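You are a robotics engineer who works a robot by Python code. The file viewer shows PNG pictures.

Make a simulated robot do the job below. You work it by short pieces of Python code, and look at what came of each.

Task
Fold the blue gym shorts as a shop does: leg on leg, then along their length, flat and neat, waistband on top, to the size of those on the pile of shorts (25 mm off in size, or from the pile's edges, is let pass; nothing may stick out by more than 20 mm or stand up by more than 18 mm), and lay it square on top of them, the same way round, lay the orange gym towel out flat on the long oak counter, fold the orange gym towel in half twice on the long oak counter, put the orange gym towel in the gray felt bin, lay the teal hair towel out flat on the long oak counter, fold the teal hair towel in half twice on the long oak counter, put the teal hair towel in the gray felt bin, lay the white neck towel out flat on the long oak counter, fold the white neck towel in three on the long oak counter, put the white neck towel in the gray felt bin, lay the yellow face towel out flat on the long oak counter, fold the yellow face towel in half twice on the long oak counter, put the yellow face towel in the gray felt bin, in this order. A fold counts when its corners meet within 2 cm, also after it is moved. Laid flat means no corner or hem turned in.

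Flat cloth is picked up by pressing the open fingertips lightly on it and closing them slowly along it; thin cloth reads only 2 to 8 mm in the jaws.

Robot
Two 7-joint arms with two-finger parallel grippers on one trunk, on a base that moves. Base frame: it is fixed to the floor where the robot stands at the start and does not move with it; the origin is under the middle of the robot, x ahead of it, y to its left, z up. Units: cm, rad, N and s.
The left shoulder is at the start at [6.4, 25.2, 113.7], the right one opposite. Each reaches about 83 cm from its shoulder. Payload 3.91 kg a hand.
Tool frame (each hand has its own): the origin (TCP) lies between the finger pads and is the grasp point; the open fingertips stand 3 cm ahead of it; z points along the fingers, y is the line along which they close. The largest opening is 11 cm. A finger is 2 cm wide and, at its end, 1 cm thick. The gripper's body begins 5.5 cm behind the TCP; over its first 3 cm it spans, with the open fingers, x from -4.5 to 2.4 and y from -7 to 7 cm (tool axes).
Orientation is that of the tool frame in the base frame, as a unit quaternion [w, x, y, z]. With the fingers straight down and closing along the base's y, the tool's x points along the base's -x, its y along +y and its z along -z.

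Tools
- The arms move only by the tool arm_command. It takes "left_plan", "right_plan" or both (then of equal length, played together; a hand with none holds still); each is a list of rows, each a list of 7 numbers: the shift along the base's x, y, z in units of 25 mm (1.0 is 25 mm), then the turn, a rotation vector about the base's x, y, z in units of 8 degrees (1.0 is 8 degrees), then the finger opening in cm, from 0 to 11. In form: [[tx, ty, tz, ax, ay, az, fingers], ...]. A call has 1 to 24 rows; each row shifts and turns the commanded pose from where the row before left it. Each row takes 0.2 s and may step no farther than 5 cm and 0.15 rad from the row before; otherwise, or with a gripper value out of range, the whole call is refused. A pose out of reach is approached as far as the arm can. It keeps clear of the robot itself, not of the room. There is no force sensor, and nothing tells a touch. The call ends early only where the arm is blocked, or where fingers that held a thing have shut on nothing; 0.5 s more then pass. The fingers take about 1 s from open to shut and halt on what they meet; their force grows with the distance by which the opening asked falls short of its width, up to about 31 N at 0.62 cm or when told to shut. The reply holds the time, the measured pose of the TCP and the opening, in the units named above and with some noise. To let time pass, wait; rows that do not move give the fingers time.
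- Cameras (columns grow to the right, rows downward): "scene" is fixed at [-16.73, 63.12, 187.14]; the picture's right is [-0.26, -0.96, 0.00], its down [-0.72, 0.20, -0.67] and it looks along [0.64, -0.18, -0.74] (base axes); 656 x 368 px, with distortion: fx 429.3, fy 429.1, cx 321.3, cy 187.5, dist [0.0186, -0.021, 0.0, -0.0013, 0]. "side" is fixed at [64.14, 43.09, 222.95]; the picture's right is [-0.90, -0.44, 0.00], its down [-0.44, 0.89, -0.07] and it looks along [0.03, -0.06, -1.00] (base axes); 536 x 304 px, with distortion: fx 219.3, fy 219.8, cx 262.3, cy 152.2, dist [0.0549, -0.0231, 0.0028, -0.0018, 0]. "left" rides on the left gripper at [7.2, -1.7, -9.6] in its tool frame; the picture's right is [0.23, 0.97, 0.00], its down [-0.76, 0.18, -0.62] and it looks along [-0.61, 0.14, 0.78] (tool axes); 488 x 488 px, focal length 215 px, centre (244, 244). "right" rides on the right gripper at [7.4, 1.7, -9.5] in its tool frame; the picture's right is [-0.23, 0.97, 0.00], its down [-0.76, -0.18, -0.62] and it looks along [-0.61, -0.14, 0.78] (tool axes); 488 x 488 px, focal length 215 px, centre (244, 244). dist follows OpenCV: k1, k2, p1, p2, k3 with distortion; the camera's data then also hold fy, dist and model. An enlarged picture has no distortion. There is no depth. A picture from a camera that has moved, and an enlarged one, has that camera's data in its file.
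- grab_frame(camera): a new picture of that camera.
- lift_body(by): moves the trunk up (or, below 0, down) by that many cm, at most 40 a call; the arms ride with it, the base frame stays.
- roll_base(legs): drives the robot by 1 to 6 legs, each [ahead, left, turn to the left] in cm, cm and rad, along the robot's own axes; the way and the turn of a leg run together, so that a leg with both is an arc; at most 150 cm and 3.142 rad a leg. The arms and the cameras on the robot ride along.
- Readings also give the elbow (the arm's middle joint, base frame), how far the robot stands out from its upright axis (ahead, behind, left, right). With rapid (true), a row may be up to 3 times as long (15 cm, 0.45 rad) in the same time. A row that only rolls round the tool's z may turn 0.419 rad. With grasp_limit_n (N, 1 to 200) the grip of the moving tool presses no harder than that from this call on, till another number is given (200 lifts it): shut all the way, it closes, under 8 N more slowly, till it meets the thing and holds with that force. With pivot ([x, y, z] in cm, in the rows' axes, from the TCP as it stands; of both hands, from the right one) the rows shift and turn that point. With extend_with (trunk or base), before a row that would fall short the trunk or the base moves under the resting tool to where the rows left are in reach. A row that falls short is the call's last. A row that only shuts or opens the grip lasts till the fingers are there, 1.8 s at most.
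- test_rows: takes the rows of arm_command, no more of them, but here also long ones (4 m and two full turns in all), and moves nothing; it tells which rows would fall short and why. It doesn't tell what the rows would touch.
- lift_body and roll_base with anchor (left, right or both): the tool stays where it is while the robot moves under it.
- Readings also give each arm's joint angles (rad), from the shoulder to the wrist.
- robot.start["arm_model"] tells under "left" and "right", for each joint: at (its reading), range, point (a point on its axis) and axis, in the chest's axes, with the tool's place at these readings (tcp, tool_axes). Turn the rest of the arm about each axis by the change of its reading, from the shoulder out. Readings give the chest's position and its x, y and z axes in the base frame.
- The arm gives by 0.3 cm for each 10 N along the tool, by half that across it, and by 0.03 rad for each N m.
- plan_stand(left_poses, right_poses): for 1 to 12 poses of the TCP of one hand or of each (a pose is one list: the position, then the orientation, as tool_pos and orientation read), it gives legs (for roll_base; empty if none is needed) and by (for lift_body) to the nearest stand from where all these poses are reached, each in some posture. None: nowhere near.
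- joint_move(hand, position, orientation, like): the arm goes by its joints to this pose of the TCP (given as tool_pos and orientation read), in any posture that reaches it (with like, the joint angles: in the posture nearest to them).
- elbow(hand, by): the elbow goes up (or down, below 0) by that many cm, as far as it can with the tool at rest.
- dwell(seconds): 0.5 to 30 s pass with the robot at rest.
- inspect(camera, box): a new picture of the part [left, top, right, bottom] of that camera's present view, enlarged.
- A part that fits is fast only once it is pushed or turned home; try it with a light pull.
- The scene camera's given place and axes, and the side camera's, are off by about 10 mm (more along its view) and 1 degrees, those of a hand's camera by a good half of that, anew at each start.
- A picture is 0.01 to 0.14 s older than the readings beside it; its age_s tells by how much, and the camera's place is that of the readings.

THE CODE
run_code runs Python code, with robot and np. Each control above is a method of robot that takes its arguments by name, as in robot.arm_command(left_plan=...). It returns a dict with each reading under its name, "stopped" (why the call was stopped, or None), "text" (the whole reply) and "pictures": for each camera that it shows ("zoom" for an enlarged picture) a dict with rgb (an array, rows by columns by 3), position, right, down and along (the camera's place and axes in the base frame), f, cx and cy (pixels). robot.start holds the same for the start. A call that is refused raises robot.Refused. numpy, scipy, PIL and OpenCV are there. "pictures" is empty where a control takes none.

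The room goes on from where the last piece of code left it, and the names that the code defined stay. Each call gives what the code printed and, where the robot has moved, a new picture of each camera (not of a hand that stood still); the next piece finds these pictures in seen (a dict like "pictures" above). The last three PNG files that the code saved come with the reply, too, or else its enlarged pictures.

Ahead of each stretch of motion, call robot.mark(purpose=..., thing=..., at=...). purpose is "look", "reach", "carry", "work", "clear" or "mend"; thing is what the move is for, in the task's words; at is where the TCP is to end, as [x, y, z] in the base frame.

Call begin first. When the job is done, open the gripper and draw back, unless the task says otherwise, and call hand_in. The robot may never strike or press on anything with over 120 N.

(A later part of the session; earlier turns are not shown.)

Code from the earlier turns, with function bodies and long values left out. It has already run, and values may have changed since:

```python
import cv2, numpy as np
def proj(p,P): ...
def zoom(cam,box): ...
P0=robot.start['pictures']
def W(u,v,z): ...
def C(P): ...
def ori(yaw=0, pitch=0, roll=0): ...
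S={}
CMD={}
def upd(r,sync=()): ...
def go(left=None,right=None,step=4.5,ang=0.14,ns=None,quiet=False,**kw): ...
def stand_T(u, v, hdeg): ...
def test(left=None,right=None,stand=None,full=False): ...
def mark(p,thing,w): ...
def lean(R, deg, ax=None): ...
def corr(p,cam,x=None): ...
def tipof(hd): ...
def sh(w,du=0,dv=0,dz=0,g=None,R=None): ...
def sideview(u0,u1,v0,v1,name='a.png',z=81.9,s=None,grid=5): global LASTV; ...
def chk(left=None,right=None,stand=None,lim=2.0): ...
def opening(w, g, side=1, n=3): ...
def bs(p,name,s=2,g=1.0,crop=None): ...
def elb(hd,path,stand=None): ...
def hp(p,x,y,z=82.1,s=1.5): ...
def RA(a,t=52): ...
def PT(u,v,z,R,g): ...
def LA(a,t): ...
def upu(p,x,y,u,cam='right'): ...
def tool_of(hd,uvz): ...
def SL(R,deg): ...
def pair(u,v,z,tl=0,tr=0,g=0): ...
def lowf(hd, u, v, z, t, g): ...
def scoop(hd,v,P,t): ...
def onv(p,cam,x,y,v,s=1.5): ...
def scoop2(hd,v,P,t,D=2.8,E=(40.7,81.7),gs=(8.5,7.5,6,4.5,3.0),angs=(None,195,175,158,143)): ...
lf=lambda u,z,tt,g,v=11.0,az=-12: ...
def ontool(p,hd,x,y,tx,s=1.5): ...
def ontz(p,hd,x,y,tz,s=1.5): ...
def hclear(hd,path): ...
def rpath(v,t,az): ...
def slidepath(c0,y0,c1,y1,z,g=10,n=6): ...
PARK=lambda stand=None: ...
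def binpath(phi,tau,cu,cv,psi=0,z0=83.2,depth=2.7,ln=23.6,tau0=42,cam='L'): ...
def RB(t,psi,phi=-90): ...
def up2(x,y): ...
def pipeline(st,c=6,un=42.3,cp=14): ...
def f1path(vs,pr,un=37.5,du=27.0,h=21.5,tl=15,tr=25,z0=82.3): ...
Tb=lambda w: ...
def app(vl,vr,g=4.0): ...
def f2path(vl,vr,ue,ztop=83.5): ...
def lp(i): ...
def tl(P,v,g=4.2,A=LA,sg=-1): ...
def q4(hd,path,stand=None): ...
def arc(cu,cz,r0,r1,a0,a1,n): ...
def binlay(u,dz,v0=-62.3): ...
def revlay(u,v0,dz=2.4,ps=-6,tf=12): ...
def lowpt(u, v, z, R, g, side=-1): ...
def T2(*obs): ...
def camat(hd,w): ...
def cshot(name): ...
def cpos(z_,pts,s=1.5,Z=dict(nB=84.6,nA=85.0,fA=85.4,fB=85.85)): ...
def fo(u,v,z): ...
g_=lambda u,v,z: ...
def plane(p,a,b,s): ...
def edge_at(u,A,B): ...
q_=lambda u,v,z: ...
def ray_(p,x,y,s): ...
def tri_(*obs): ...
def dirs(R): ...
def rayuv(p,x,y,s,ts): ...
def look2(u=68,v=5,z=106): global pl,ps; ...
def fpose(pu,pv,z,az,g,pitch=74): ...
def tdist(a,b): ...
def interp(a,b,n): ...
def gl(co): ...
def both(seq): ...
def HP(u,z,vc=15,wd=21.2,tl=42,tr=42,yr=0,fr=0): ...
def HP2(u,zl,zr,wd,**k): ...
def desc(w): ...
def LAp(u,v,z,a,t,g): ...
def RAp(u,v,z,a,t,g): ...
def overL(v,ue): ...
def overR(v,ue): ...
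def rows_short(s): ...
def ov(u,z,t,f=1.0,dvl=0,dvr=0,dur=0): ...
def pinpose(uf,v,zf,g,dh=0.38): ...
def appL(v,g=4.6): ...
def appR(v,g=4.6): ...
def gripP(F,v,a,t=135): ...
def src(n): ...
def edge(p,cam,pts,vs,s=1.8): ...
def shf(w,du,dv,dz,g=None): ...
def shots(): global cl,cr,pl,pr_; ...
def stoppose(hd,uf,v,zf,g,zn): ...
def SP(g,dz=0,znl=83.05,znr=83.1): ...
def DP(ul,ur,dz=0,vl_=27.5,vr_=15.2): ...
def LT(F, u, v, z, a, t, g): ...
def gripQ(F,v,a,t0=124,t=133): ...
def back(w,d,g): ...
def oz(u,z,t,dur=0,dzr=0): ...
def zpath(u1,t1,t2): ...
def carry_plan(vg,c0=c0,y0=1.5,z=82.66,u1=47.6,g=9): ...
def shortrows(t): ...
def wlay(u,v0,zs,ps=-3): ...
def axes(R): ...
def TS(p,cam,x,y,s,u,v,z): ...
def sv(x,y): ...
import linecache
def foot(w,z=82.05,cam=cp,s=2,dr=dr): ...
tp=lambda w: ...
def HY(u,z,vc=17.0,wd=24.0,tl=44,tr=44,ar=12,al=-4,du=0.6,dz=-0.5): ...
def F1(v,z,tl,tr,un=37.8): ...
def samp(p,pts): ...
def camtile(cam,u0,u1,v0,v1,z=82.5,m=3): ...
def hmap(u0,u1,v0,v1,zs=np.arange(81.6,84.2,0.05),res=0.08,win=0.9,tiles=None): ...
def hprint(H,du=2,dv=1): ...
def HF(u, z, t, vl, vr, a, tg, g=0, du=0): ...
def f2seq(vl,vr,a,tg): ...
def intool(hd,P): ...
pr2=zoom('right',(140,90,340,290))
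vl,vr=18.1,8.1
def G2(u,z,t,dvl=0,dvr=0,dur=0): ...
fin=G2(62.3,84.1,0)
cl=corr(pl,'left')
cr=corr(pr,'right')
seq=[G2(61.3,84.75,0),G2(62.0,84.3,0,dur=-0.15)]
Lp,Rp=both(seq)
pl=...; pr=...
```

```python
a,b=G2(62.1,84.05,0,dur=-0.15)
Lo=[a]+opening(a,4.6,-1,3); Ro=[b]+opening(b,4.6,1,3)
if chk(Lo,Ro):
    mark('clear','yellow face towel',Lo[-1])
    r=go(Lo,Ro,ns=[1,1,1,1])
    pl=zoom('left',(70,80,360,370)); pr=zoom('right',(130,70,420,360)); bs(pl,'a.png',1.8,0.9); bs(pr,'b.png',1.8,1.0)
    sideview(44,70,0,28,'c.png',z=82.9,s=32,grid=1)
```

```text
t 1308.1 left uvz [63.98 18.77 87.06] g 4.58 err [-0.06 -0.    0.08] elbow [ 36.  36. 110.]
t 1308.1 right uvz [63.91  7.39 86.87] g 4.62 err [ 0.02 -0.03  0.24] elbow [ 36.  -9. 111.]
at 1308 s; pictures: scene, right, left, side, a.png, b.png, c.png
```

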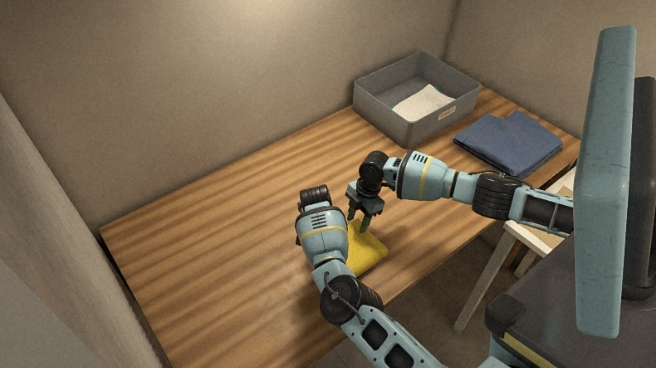

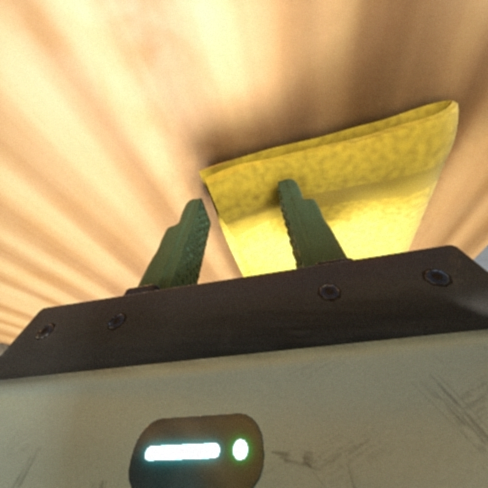

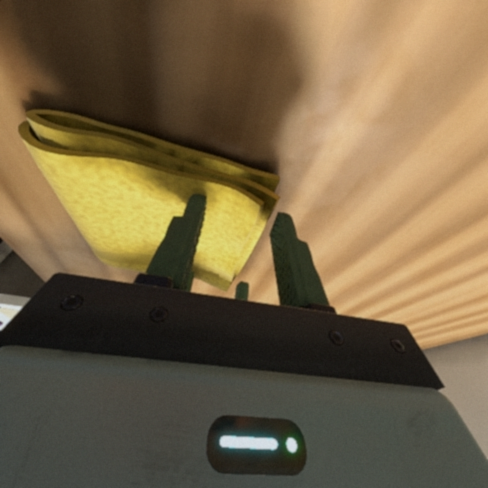

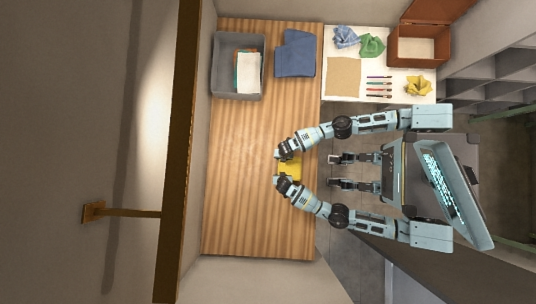

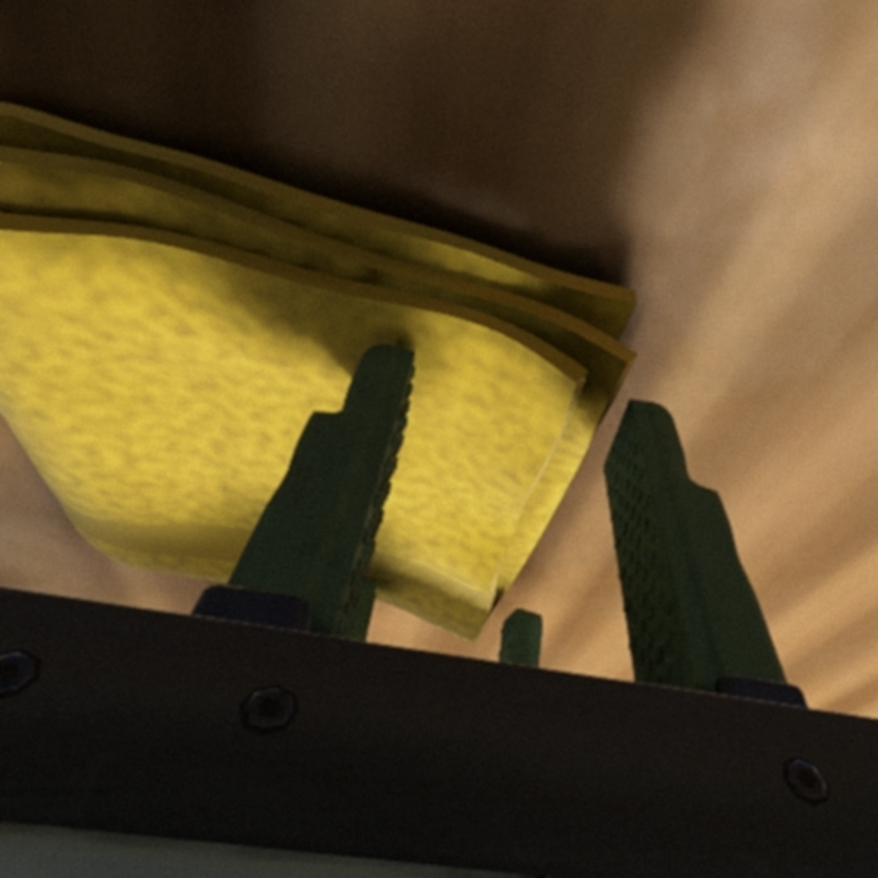

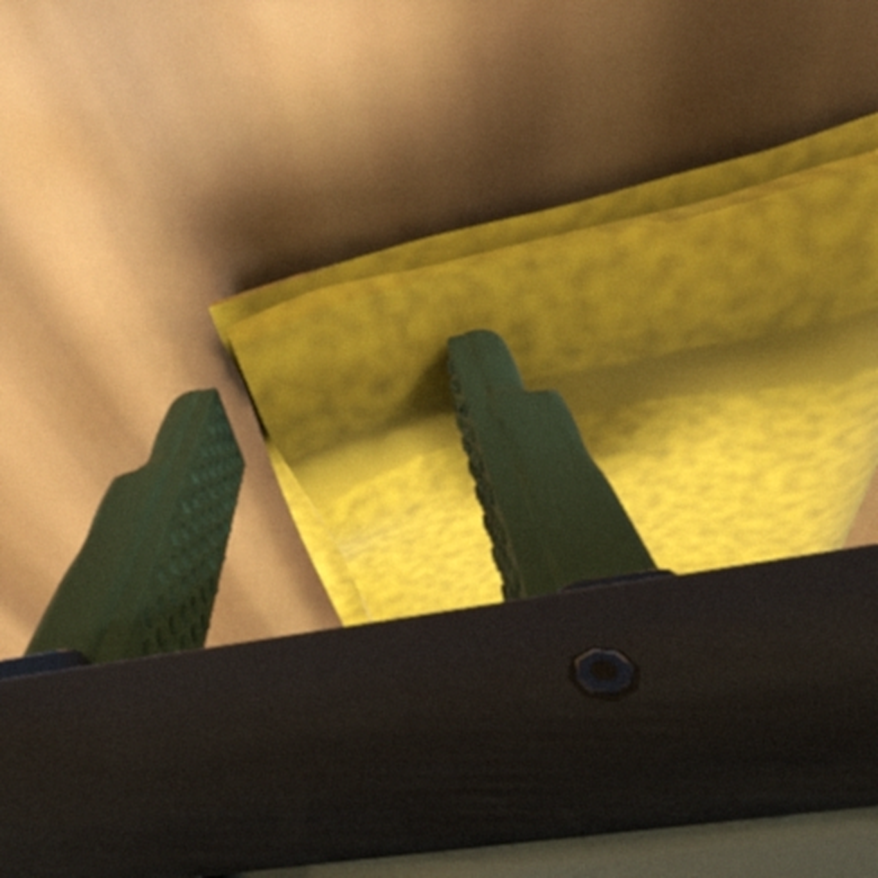

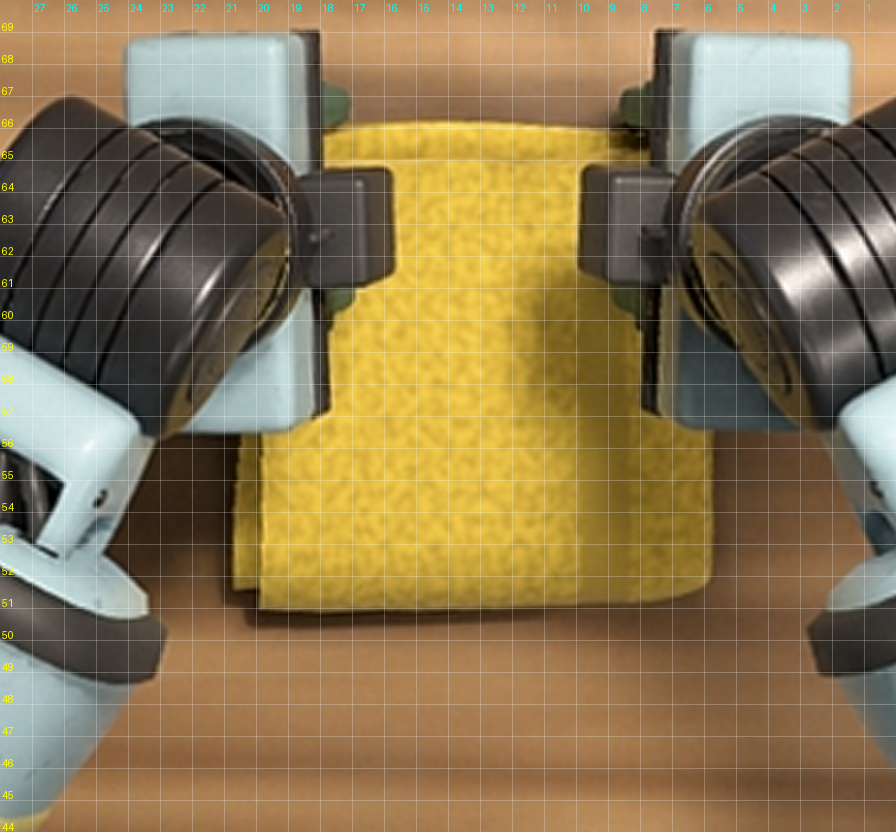

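```python
wl,wr=CMD['left'],CMD['right']
Lo=[sh(wl,dz=2.2,dv=0.4),PT(63.5,26,89.5,LA(0,6),4.6)]
Ro=[sh(wr,dz=2.2,dv=-0.4),PT(62.5,0,90,RA(-10,4),6)]
if chk(Lo,Ro):
    r=go(Lo,Ro,step=[1.5,3])
    r=robot.dwell(seconds=1.0); upd(r)
    pl3=zoom('left',(120,190,330,330)); bs(pl3,'a.png',2,0.9)
    c=proj(P0['scene'],W(60,15,83))
    ps=zoom('scene',(int(c[0]-45),int(c[1]-35),int(c[0]+45),int(c[1]+35))); bs(ps,'b.png',1.6,0.9)
    sideview(48,69,3,24,'c.png',z=83.2,s=44,grid=1)
```

```text
t 1309.6 left uvz [63.06 26.07 92.55] g 4.58 err [-0.13  0.07  0.07] elbow [ 36.  44. 111.]
t 1309.6 right uvz [ 6.232e+01 -4.000e-02  9.318e+01] g 6.02 err [ 0.03 -0.08  0.19] elbow [ 36. -18. 112.]
at 1311 s; pictures: scene, right, left, side, a.png, b.png, c.png
```

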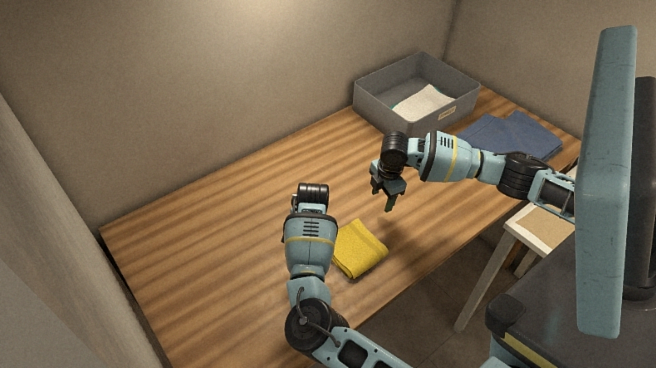

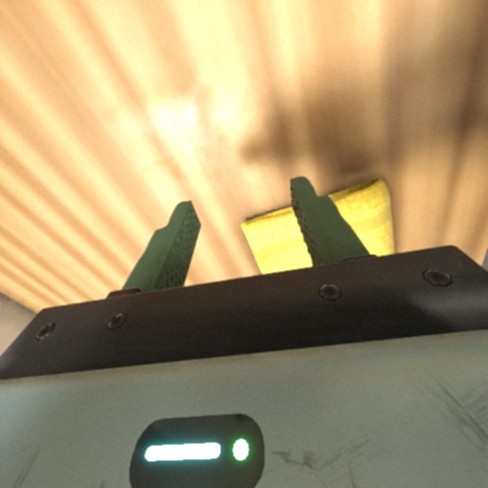

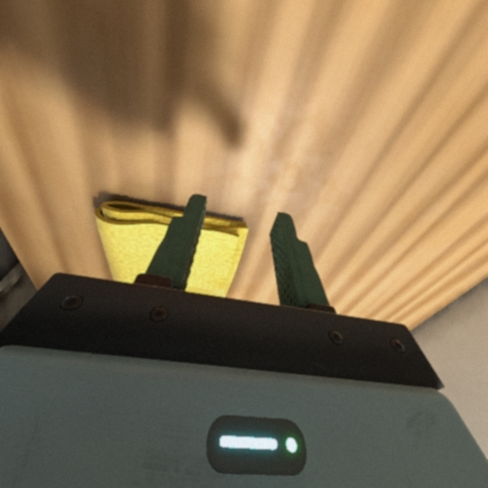

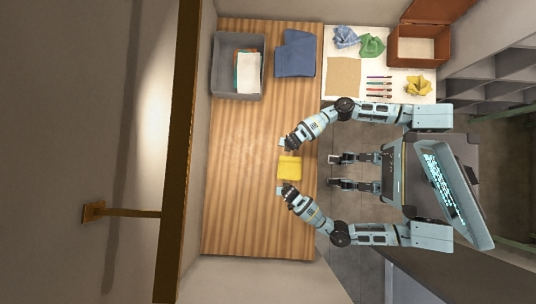

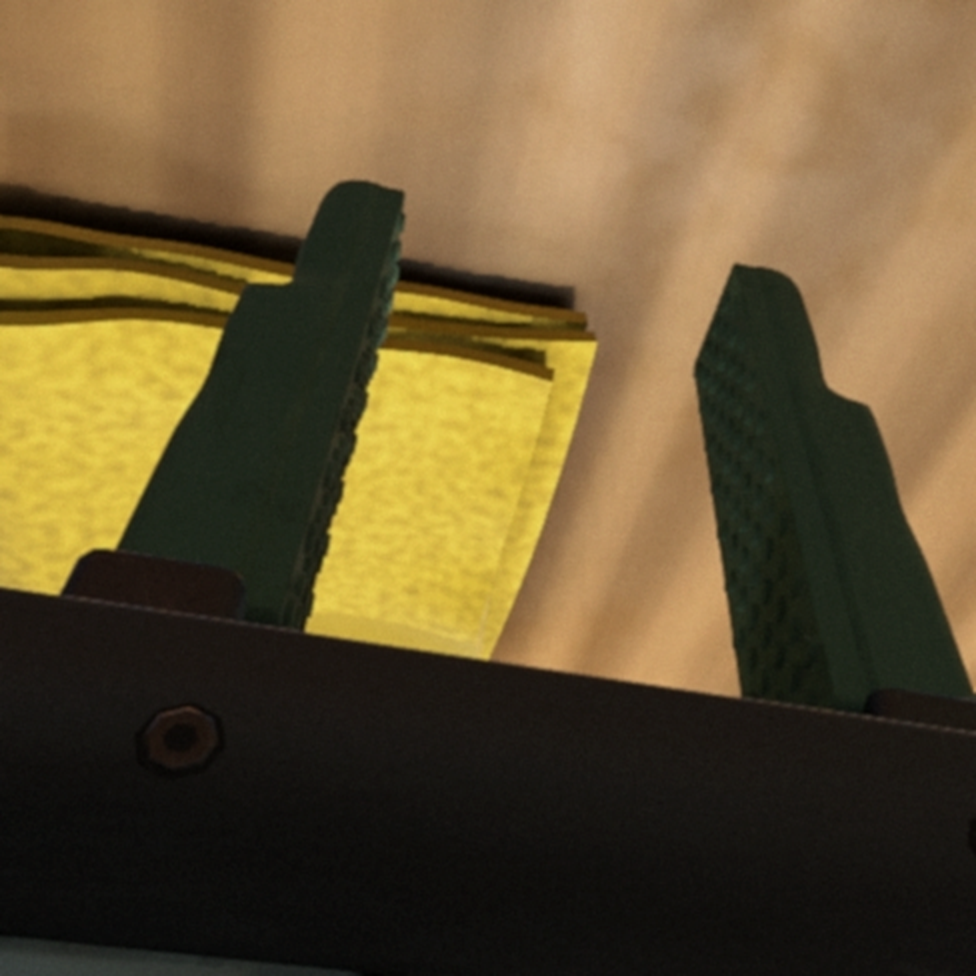

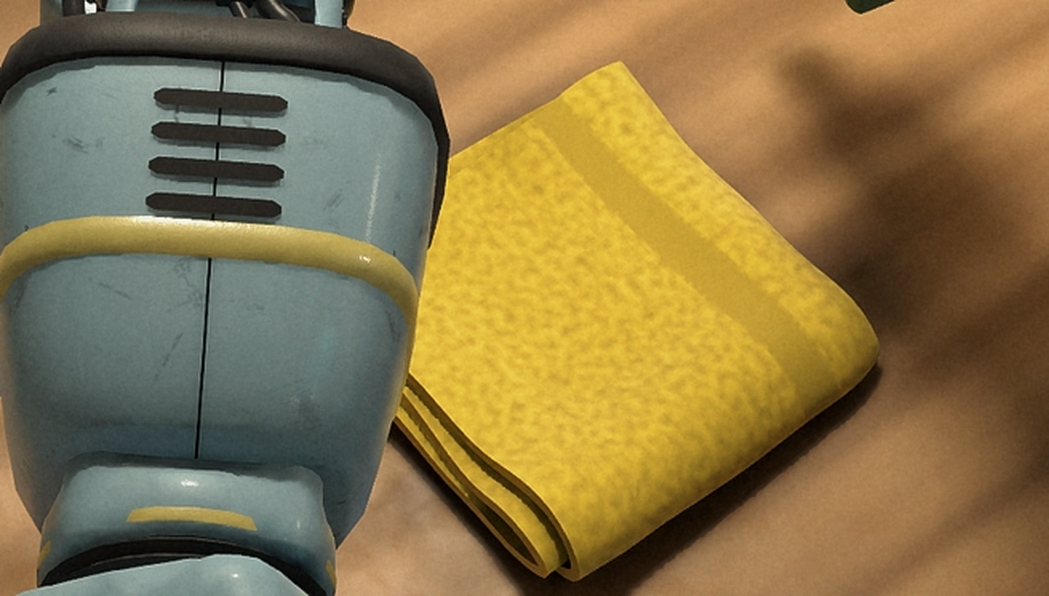

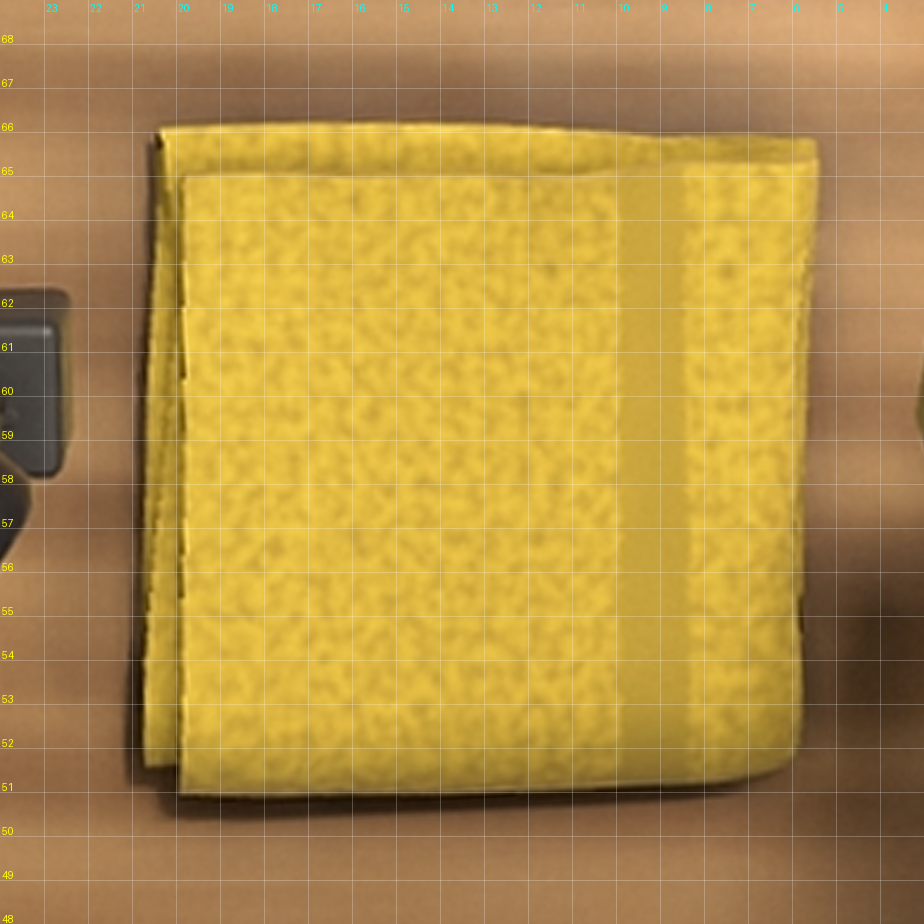

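```python
print('Ltop',TS(pl3,'left',552,378,2,*sv(181,175)))
print('Utop',TS(pl3,'left',596,340,2,*sv(160,128)))
print('Ubot',TS(pl3,'left',586,321,2,*sv(154,139)))
H=hmap(51.5,66,6,20.2,zs=np.arange(82.0,85.5,0.05)); hprint(H,1.5,1.5)
```

```text
Ltop (array([65.02, 19.84, 83.91]), 0.06)
Utop (array([66.04, 20.36, 82.91]), 0.03)
Ubot (array([65.78, 20.53, 82.43]), 0.01)
   v:  19.7  18.2  16.7  15.2  13.6  12.1  10.6   9.1   7.6   6.0
 65.5     .     .     .     .     .  3.15  3.05     .  2.40  2.35
 64.0     .     .     .     .     .     .     .  2.45  2.35  2.35
 62.5     .     .     .     .  1.95  1.95  2.00  2.30  2.25  3.35
 61.0     .     .     .  1.85  1.85  1.80  1.85  2.15  2.10  1.95
 59.4  2.35  2.05  1.90  1.85  1.80  1.85  1.90  2.20  2.15  2.00
 57.9  2.30  2.15  1.95  1.85  1.80  1.85  1.90  2.25  2.30  2.40
 56.4  2.25  2.20  2.00  1.90  1.85  1.90  1.95  2.40  2.40  2.40
 54.9  0.30     .     .     .     .     .     .  2.45  2.40  2.00
 53.4  3.00  2.80  2.60  2.55  2.50  2.50  2.55  2.55  2.20  2.05
 51.8  3.00  2.75  2.65  2.60  2.55  2.55  2.60  2.50  2.20  0.30
at 1311 s; pictures: 2890_zoom.png, 2891_zoom.png
```

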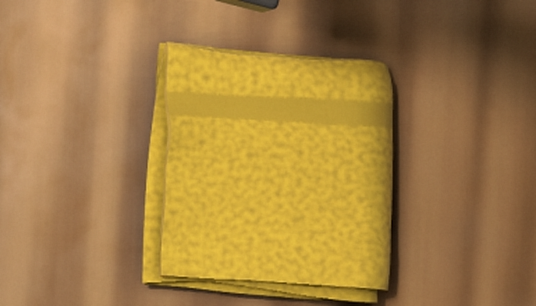

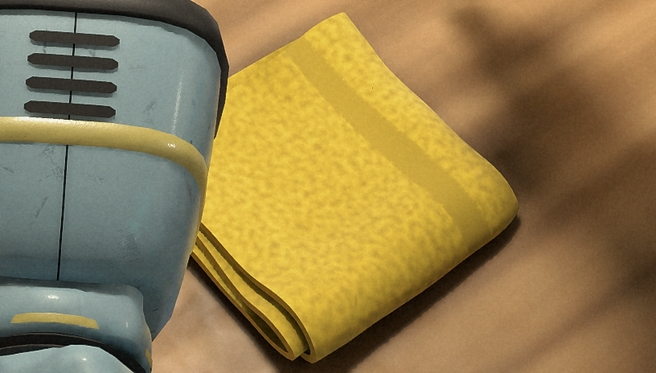

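```python
for hd in('left','right'):
    print(hd,np.round(S[hd+'_joint angles'],2),[np.round(j['range'],2).tolist() for j in robot.start['arm_model'][hd]['joints']] if 'joints' in robot.start['arm_model'][hd] else robot.start['arm_model'][hd].keys())
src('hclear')
def spin(c0,c1,y0,y1,z,g=6,n=6):
    return [PT(c0[0]+(c1[0]-c0[0])*(i/n)**1.6,c0[1]+(c1[1]-c0[1])*i/n,z,ori(y0+(y1-y0)*min(1,i/n*1.2),0),g) for i in range(n+1)]
for hd,y0,y1 in [('left',-90,90),('left',-135,45),('left',-180,0),('left',0,-180),('right',0,180),('right',-45,135),('right',-90,90),('right',180,0)]:
    P=[PT(60,13.5+(6 if hd=='left' else -6),87,ori((y0+(-90 if hd=='left' else 80))/2,0),6)]+spin((59,13.5),(43.7,13),y0,y1,83.2)
    t=test(P,None) if hd=='left' else test([PT(62,36,93,LA(0,10),4)],P)
    print(hd,y0,y1,t[:200])
```

```text
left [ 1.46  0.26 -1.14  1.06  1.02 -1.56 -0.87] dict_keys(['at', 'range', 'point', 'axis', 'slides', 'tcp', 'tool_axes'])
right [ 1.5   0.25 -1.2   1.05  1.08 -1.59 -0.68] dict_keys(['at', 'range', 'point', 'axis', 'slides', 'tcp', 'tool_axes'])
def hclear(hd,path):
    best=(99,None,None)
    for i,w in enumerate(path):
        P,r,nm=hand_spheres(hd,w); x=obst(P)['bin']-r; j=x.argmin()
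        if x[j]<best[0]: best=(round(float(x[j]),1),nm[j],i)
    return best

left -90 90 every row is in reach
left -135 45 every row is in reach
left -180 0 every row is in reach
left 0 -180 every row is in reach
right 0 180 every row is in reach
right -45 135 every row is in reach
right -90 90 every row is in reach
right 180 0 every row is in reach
at 1311 s; pictures: scene, side
```

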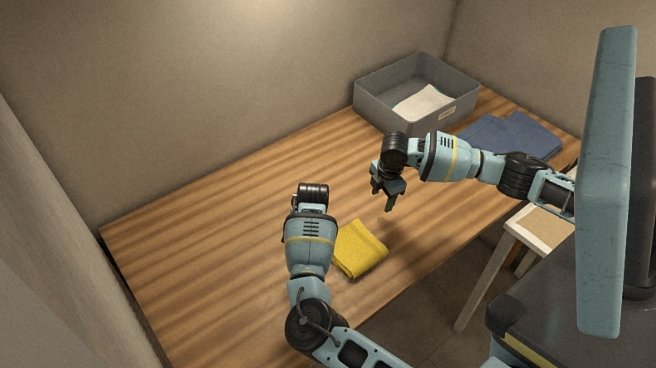

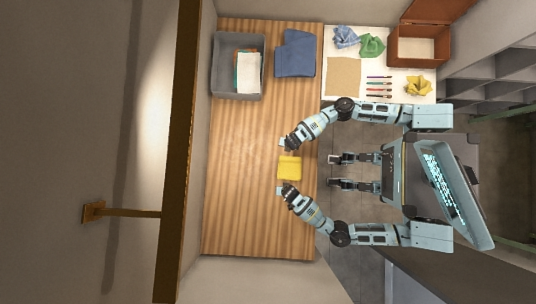

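```python
sideview(74,113,-70,-25,'a.png',z=88,s=22)
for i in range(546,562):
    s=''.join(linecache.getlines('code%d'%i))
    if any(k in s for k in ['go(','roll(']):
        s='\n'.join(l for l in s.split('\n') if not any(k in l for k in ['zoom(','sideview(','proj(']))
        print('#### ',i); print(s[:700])
H=hmap(80.5,97,-60,-33,zs=np.arange(84.5,91,0.05),tiles=(camtile('side',80,98,-61,-32,87.5),camtile('scene',80,98,-61,-32,87.5))); hprint(H,1.5,2)
```

```text
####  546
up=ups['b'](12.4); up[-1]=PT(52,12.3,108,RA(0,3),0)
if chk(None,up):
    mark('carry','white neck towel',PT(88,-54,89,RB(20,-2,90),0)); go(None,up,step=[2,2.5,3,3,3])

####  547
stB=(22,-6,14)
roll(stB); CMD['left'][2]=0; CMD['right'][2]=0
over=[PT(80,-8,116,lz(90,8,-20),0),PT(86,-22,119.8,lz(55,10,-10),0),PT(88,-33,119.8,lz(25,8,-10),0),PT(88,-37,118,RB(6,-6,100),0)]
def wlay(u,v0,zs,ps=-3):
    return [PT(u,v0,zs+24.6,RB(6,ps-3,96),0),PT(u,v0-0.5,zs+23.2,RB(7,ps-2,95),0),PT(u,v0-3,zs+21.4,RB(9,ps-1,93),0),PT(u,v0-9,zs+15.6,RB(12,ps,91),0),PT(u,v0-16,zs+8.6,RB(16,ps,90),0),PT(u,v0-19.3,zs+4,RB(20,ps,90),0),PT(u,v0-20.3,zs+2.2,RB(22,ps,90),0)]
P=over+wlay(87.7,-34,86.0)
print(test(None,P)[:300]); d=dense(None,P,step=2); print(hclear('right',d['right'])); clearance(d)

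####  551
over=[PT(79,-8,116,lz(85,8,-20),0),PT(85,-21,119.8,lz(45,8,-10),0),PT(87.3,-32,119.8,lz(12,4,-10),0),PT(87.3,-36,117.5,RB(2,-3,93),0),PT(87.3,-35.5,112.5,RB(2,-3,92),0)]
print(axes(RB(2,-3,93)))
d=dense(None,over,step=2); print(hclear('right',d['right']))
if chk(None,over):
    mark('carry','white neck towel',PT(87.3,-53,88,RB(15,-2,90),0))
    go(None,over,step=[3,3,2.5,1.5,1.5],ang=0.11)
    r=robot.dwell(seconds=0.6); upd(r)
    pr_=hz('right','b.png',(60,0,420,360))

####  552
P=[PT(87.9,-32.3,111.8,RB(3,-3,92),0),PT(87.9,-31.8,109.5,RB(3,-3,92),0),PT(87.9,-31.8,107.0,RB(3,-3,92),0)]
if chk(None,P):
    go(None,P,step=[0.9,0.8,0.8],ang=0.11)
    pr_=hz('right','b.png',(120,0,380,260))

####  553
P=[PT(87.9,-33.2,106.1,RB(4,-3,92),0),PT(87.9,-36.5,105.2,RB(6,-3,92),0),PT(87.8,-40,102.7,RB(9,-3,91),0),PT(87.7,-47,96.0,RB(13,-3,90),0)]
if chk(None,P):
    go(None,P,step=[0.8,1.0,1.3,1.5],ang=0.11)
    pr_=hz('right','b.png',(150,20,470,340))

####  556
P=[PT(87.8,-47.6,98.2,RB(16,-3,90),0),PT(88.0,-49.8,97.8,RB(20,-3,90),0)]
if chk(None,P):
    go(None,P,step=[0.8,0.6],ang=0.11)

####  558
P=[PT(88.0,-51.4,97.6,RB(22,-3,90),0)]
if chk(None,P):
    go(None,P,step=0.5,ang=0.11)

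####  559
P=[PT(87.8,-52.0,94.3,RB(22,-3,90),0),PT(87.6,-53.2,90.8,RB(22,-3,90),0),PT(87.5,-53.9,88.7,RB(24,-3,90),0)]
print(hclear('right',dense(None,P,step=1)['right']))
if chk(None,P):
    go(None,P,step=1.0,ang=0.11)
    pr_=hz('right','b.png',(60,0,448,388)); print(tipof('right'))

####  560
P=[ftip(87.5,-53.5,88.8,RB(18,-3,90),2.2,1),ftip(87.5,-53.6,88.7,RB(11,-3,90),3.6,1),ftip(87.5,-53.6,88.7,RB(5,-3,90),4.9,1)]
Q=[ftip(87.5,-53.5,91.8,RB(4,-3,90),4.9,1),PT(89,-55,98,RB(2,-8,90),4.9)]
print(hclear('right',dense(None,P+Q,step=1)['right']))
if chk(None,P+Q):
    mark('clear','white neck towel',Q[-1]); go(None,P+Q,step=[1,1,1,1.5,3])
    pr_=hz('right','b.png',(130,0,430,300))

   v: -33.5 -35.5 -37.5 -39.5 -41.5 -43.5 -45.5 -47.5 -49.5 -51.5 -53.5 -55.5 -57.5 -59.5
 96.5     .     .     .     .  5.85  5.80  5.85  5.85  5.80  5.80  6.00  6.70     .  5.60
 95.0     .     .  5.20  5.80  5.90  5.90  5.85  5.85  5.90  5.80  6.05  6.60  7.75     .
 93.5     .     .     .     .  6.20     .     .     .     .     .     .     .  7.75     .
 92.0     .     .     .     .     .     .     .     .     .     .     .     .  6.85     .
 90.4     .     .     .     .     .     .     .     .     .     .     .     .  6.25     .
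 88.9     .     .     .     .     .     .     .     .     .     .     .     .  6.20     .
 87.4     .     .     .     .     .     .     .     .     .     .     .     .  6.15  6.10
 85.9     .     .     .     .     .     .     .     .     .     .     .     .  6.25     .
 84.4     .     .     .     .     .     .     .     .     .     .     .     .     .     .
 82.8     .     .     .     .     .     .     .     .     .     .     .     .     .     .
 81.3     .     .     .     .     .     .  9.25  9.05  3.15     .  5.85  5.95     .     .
at 1311 s; pictures: a.png
```

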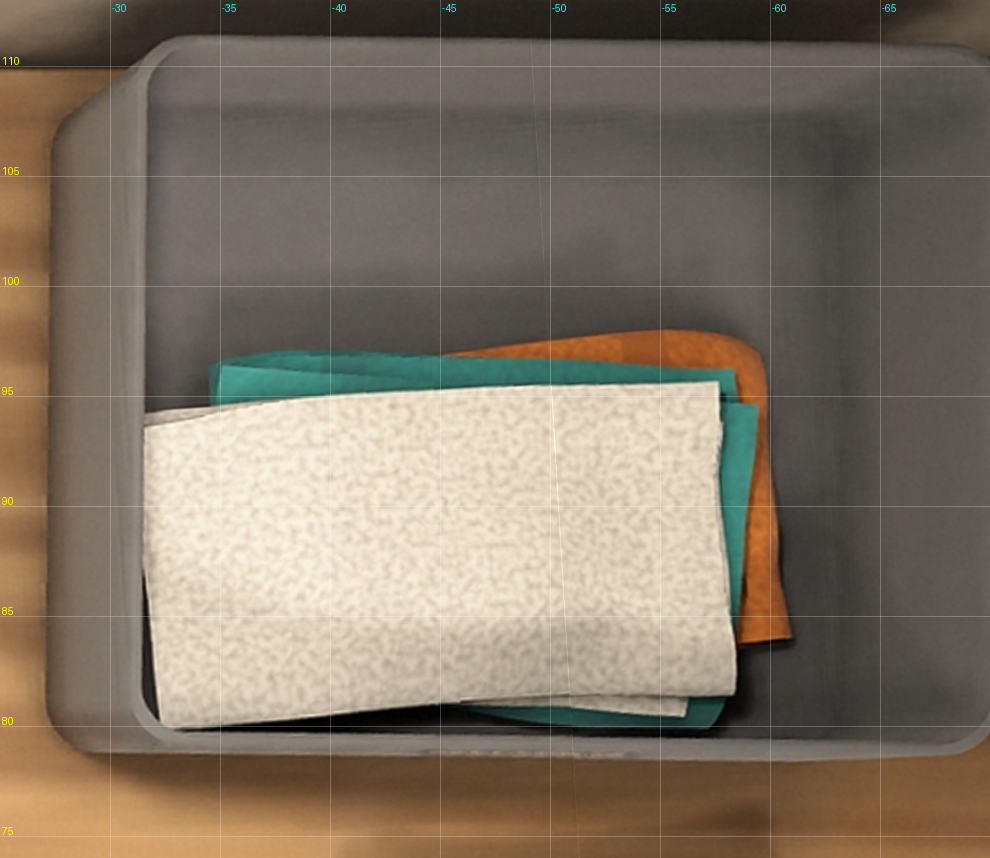

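```python
stB=(22,-6,14)
dch=np.array(C(S['chest position']))-np.array([6.15,12.85,114.52]); print(dch)
def tB(P,low=True):
    # test poses at the bin stand; low: as if the trunk were back at normal height (approx. by shifting)
    T=stand_T(*stB); Q=[T(w) for w in P]
    if low: Q=[[w[0]+W(dch[0],0,dch[2])-W(0,0,0),w[1],w[2]] for w in Q]
    pre=PT(56,-14,112,RA(0,10),0)
    return test(None,[pre]+Q)[:230]
for t in (24,30,36,42):
    w=PT(89,-49.5,89.0,RB(t,-3,90),0); o=opening(w,4.2,1)[-1]
    print('yaw0',t,hclear('right',[w]),hclear('right',[o]),tB([PT(88,-37,105,RB(10,-3,90),0),w]),'| high:',tB([PT(88,-37,105,RB(10,-3,90),0),w],False)[:60])
for t in (20,26,32,38):
    w=PT(87.8,-41,89.0,RB(t,0,-90),0); o=opening(w,4.2,-1)[-1]
    print('yaw180',t,hclear('right',[w]),hclear('right',[o]),tB([PT(87,-30,112,ori(140,0),0),PT(87.8,-53,102,RB(t,0,-90),0),w]),'| high:',tB([PT(87,-30,112,ori(140,0),0),PT(87.8,-53,102,RB(t,0,-90),0),w],False)[:60])
```

```text
[-3.07345905 -0.00883978  8.08      ]
yaw0 24 (4.6, 'cam', 0) (3.9, 'cam', 0) every row is in reach | high: right hand would fall short: row 3 (row 3: the arm is stretc
yaw0 30 (4.2, 'cam', 0) (3.0, 'body', 0) every row is in reach | high: right hand would fall short: row 3 (row 3: the arm is stretc
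yaw0 36 (3.2, 'body', 0) (1.4, 'body', 0) every row is in reach | high: right hand would fall short: row 3 (row 3: the arm is stretc
yaw0 42 (1.8, 'body', 0) (0.2, 'body', 0) right hand would fall short: row 3 (row 3: the arm is stretched; short by 0.9 cm and 0.017 rad; the last pose is in reach with the trunk moved by -5.0 cm; with extend_wit | high: right hand would fall short: row 3 (row 3: the arm is stretc
yaw180 20 (1.9, 'body', 0) (3.6, 'body', 0) every row is in reach | high: every row is in reach
yaw180 26 (0.8, 'body', 0) (2.6, 'body', 0) every row is in reach | high: every row is in reach
yaw180 32 (0.1, 'body', 0) (1.6, 'body', 0) every row is in reach | high: every row is in reach
yaw180 38 (-0.9, 'body', 0) (0.4, 'body', 0) every row is in reach | high: every row is in reach
at 1311 s; pictures: scene, side
```

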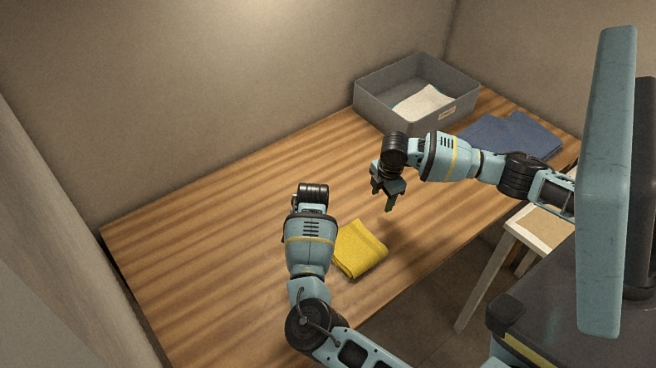

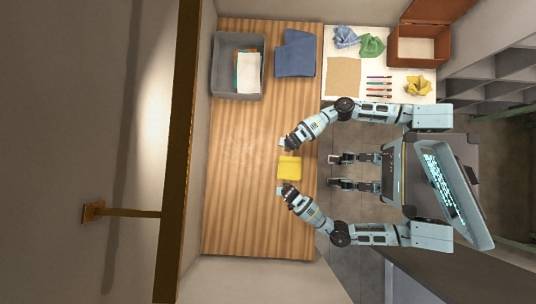

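```python
c0y=(58.2,13.3); c1y=(44.45,10.6); zy=83.15
SP=spin(c0y,c1y,-90,96,zy,g=4.6,n=8)
Lp=[PT(59.5,16.5,87.5,LA(0,2),4.6),PT(c0y[0],c0y[1],85.0,ori(-90,0),4.6),PT(c0y[0],c0y[1],83.55,ori(-90,0),4.6)]
Rp=[PT(50,-6,92,RA(-4,16),5.6),PT(40,-5,90,RA(2,34),5.2),PT(35,-3,87.5,RA(6,52),5.0)]
gR=[RAp(33.4,6,84,6,78,5),RAp(34,9.2,82.3,6,98,5),RAp(40.2,9.9,82.4,6,100,4)]
print(test(Lp+SP+[SP[-1]]*3,Rp+[Rp[-1]]*len(SP)+gR)); print(elb('left',SP))
if chk(Lp+SP,Rp):
    mark('reach','yellow face towel',SP[0])
    r=go(Lp,Rp,step=[4,2.5,0.8])
    print(tipof('left'))
    pl=zoom('left',(70,80,400,410)); bs(pl,'a.png',1.8,0.9)
```

```text
right hand would fall short: row 3, 4 (row 3: joint 4 at its end (1 is at the shoulder); short by 3.4 cm and 0.157 rad; another posture of the arm reaches the last pose; 
[[36.0, 34.0, 109.0], [35.0, 34.0, 109.0], [35.0, 35.0, 108.0], [35.0, 36.0, 108.0], [35.0, 37.0, 108.0], [35.0, 37.0, 107.0], [34.0, 38.0, 105.0], [30.0, 36.0, 99.0], [28.0, 36.0, 98.0]]
REACH right hand would fall short: row 3, 4 (row 3: joint 4 at its end (1 is at the shoulder); short by 3.4 cm and 0.157 rad; another posture of the arm reaches the last pose;
at 1311 s; pictures: scene, side
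```

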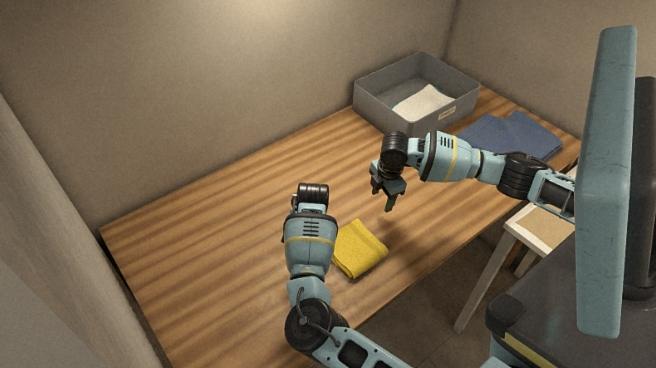

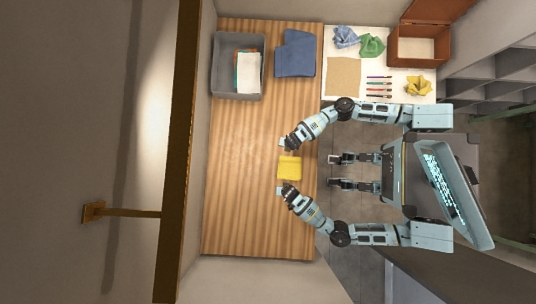

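```python
Rp=[PT(56,-4,91,RA(-6,10),5.6),PT(49,-7,91,RA(-2,17),5.2),PT(45,-8,90.5,RA(0,22),5.0)]
gR=[RAp(37,1,87.5,6,42,5),RAp(33.6,7,84,8,76,5),RAp(34,9.2,82.3,6,98,5),RAp(40.2,9.9,82.4,6,100,4)]
Lpk=[sh(SP[-1],dz=3),PT(47,22,91,ori(40,5),4),PT(52,30,95,ori(-10,15),3),PT(56,33,98,ori(-40,20),0)]
print(test(Lp+SP+Lpk,Rp+[Rp[-1]]*len(SP)+gR))
if chk(Lp+SP,Rp):
    mark('reach','yellow face towel',SP[0])
    r=go(Lp,Rp,step=[4,2.5,1.5])
    print(tipof('left'))
    pl=zoom('left',(70,80,400,410)); bs(pl,'a.png',1.8,0.9)
```

```text
every row is in reach
t 1312.9 left uvz [58.06 13.39 86.68] g 4.58 err [-0.14  0.09  0.13] elbow [ 35.  34. 108.]
t 1312.9 right uvz [43.86 -8.11 93.54] g 5.12 err [-0.01 -0.11  0.26] elbow [ 24. -36. 109.]
[58.06 13.38 83.68]
at 1313 s; pictures: scene, right, left, side, a.png
```

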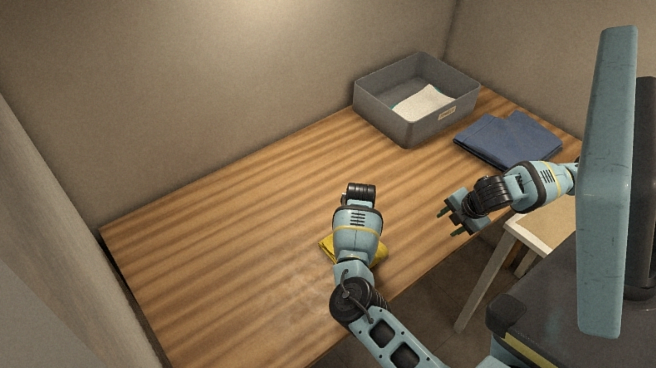

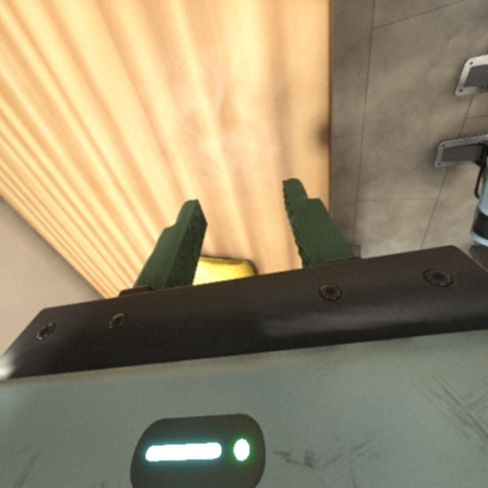

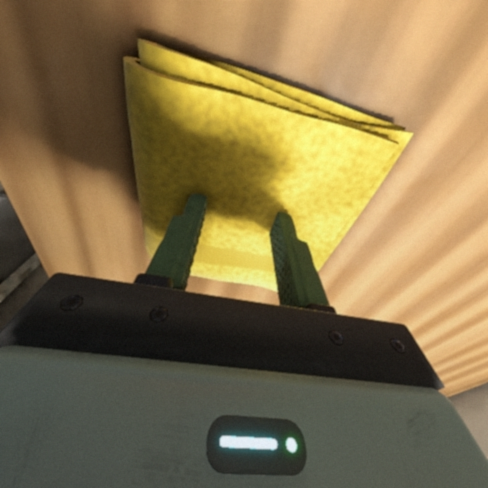

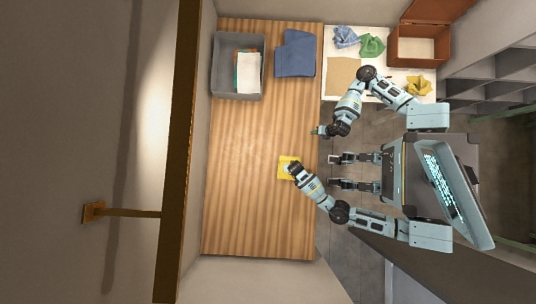

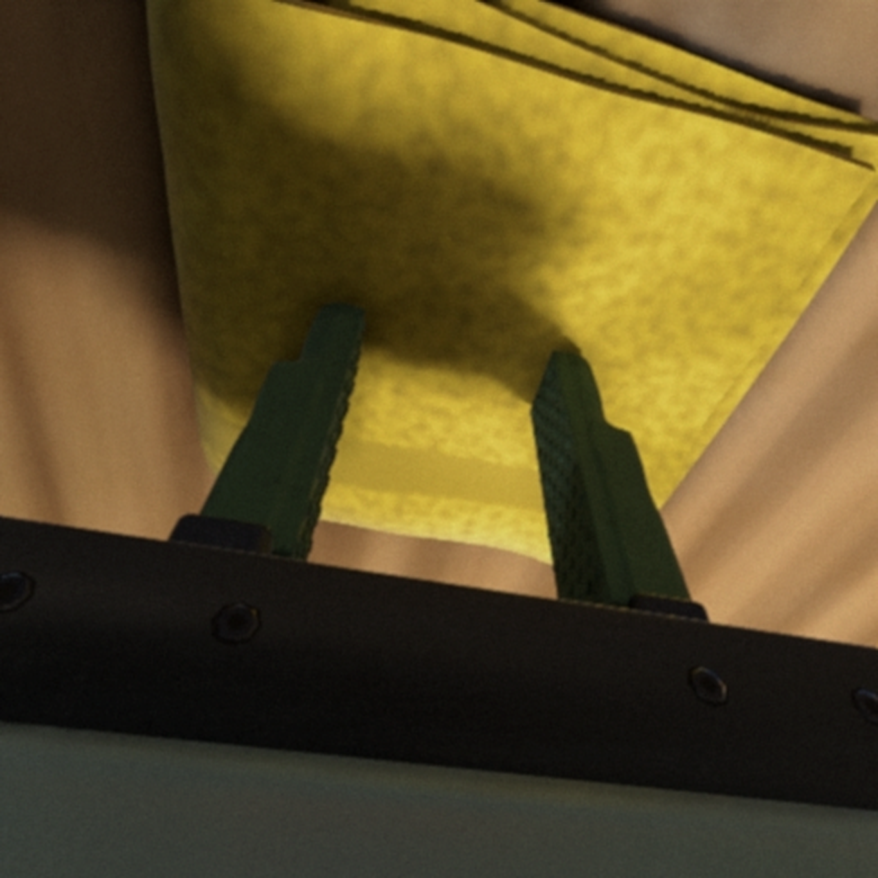

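```python
zy=82.85
SP=spin(c0y,c1y,-90,96,zy,g=4.6,n=8)
r=go([SP[0]],None,ns=[2]); print(tipof('left'))
e=S['left_tool_pos'][2]-CMD['left'][0][2]
plA=zoom('left',(100,20,430,350)); bs(plA,'a.png',1.8,0.9)
if 0.2<e<0.55:
    mark('carry','yellow face towel',SP[-1])
    r=go(SP[1:3],None,step=1.5,ang=0.12)
    plB=zoom('left',(100,20,430,350)); bs(plB,'b.png',1.8,0.9)
```

```text
t 1313.7 left uvz [58.1  13.38 86.14] g 4.58 err [-0.1   0.08  0.29] elbow [ 35.  34. 108.]
[58.1  13.37 83.14]
t 1316.1 left uvz [56.62 12.67 86.11] g 4.58 err [-0.08  0.04  0.26] elbow [ 34.  34. 106.]
at 1316 s; pictures: scene, left, side, a.png, b.png
```

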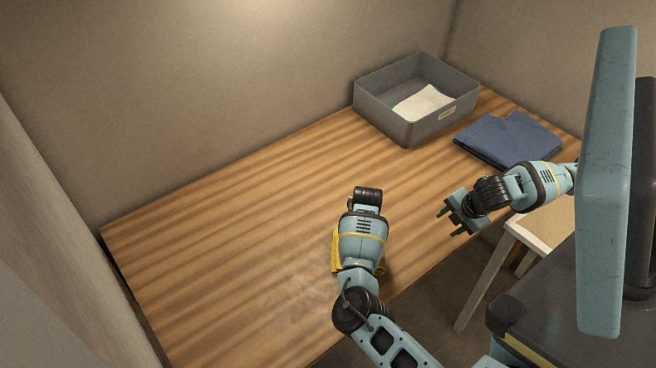

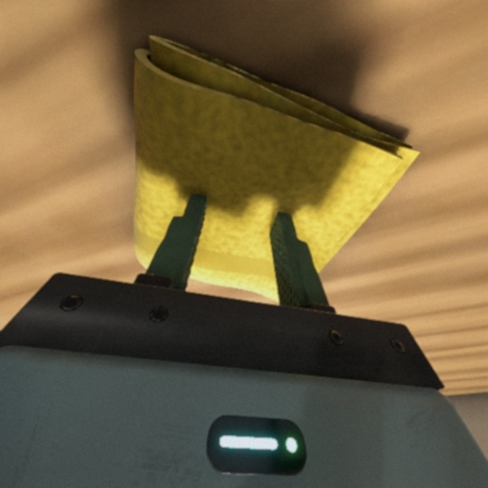

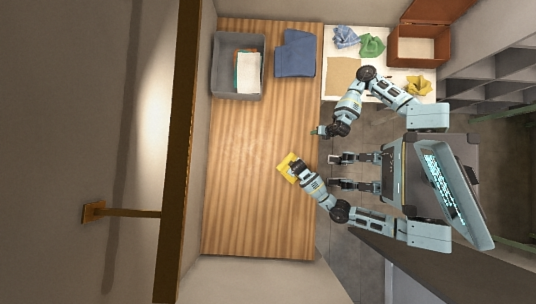

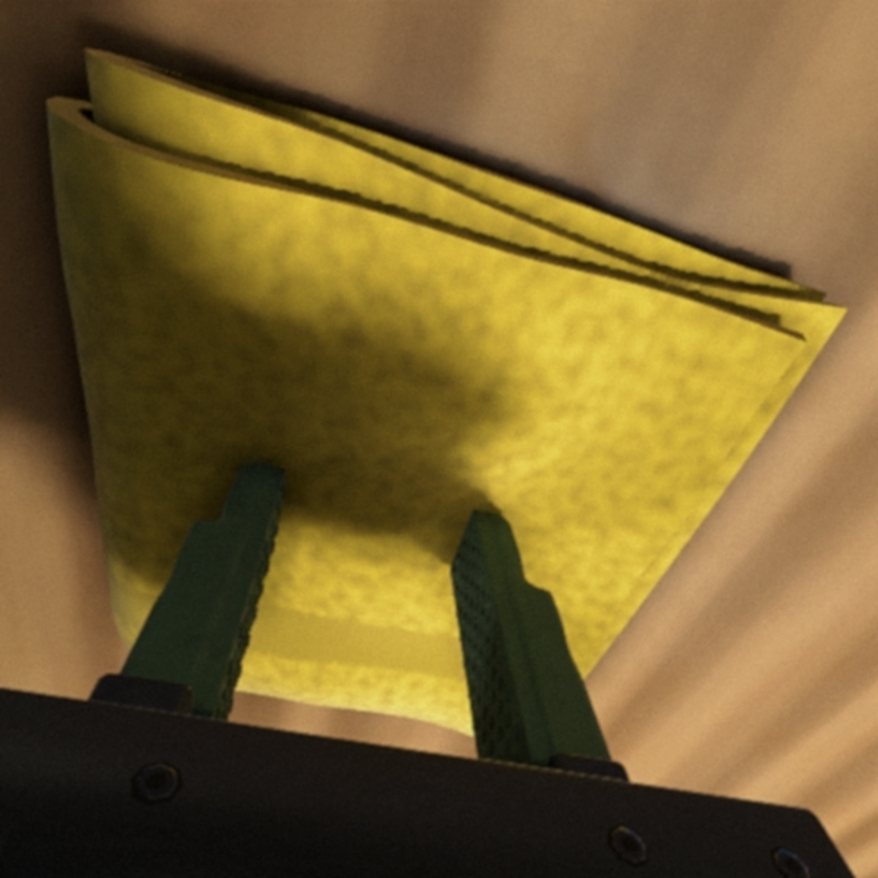

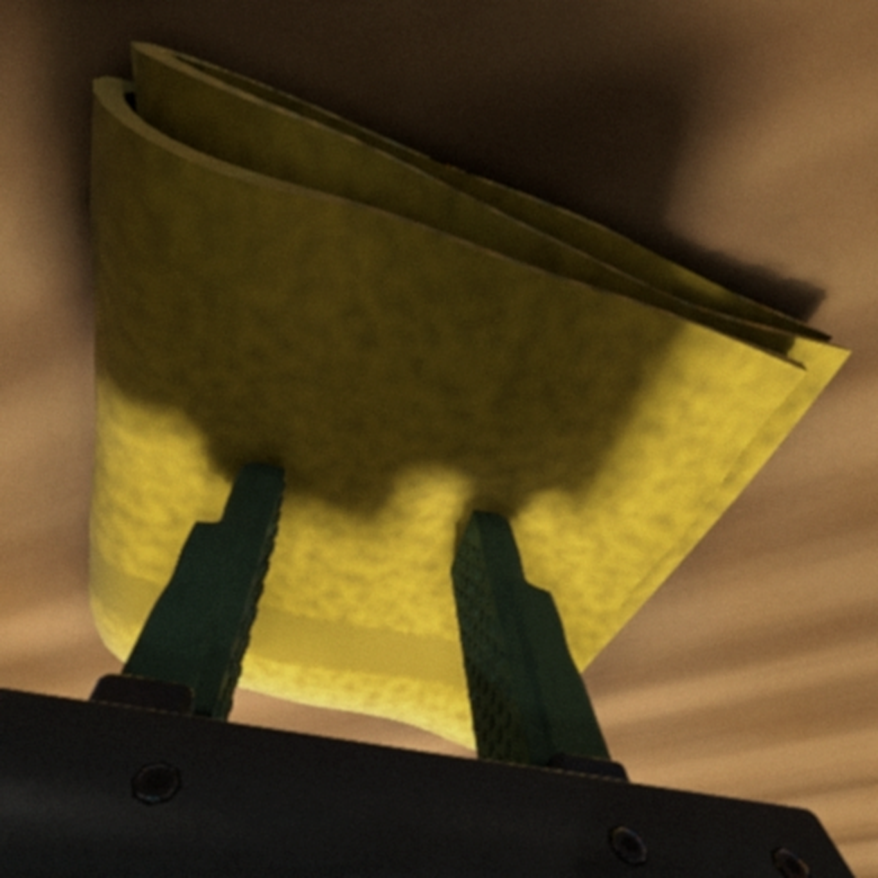

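```python
zy=82.78
SP=spin(c0y,c1y,-90,100,zy,g=4.6,n=8)
P=SP[3:7]+[PT(48.3,11.0,zy,ori(96,0),4.6)]
if chk(P,None):
    r=go(P,None,step=1.5,ang=0.12)
    plB=zoom('left',(100,20,430,350)); bs(plB,'b.png',1.8,0.9)
    sideview(36,60,-1,23,'c.png',z=83.2,s=36,grid=1)
```

```text
t 1321.0 left uvz [48.29 11.12 86.15] g 4.57 err [-0.01  0.12  0.37] elbow [27. 32. 98.]
at 1321 s; pictures: scene, left, side, b.png, c.png
```

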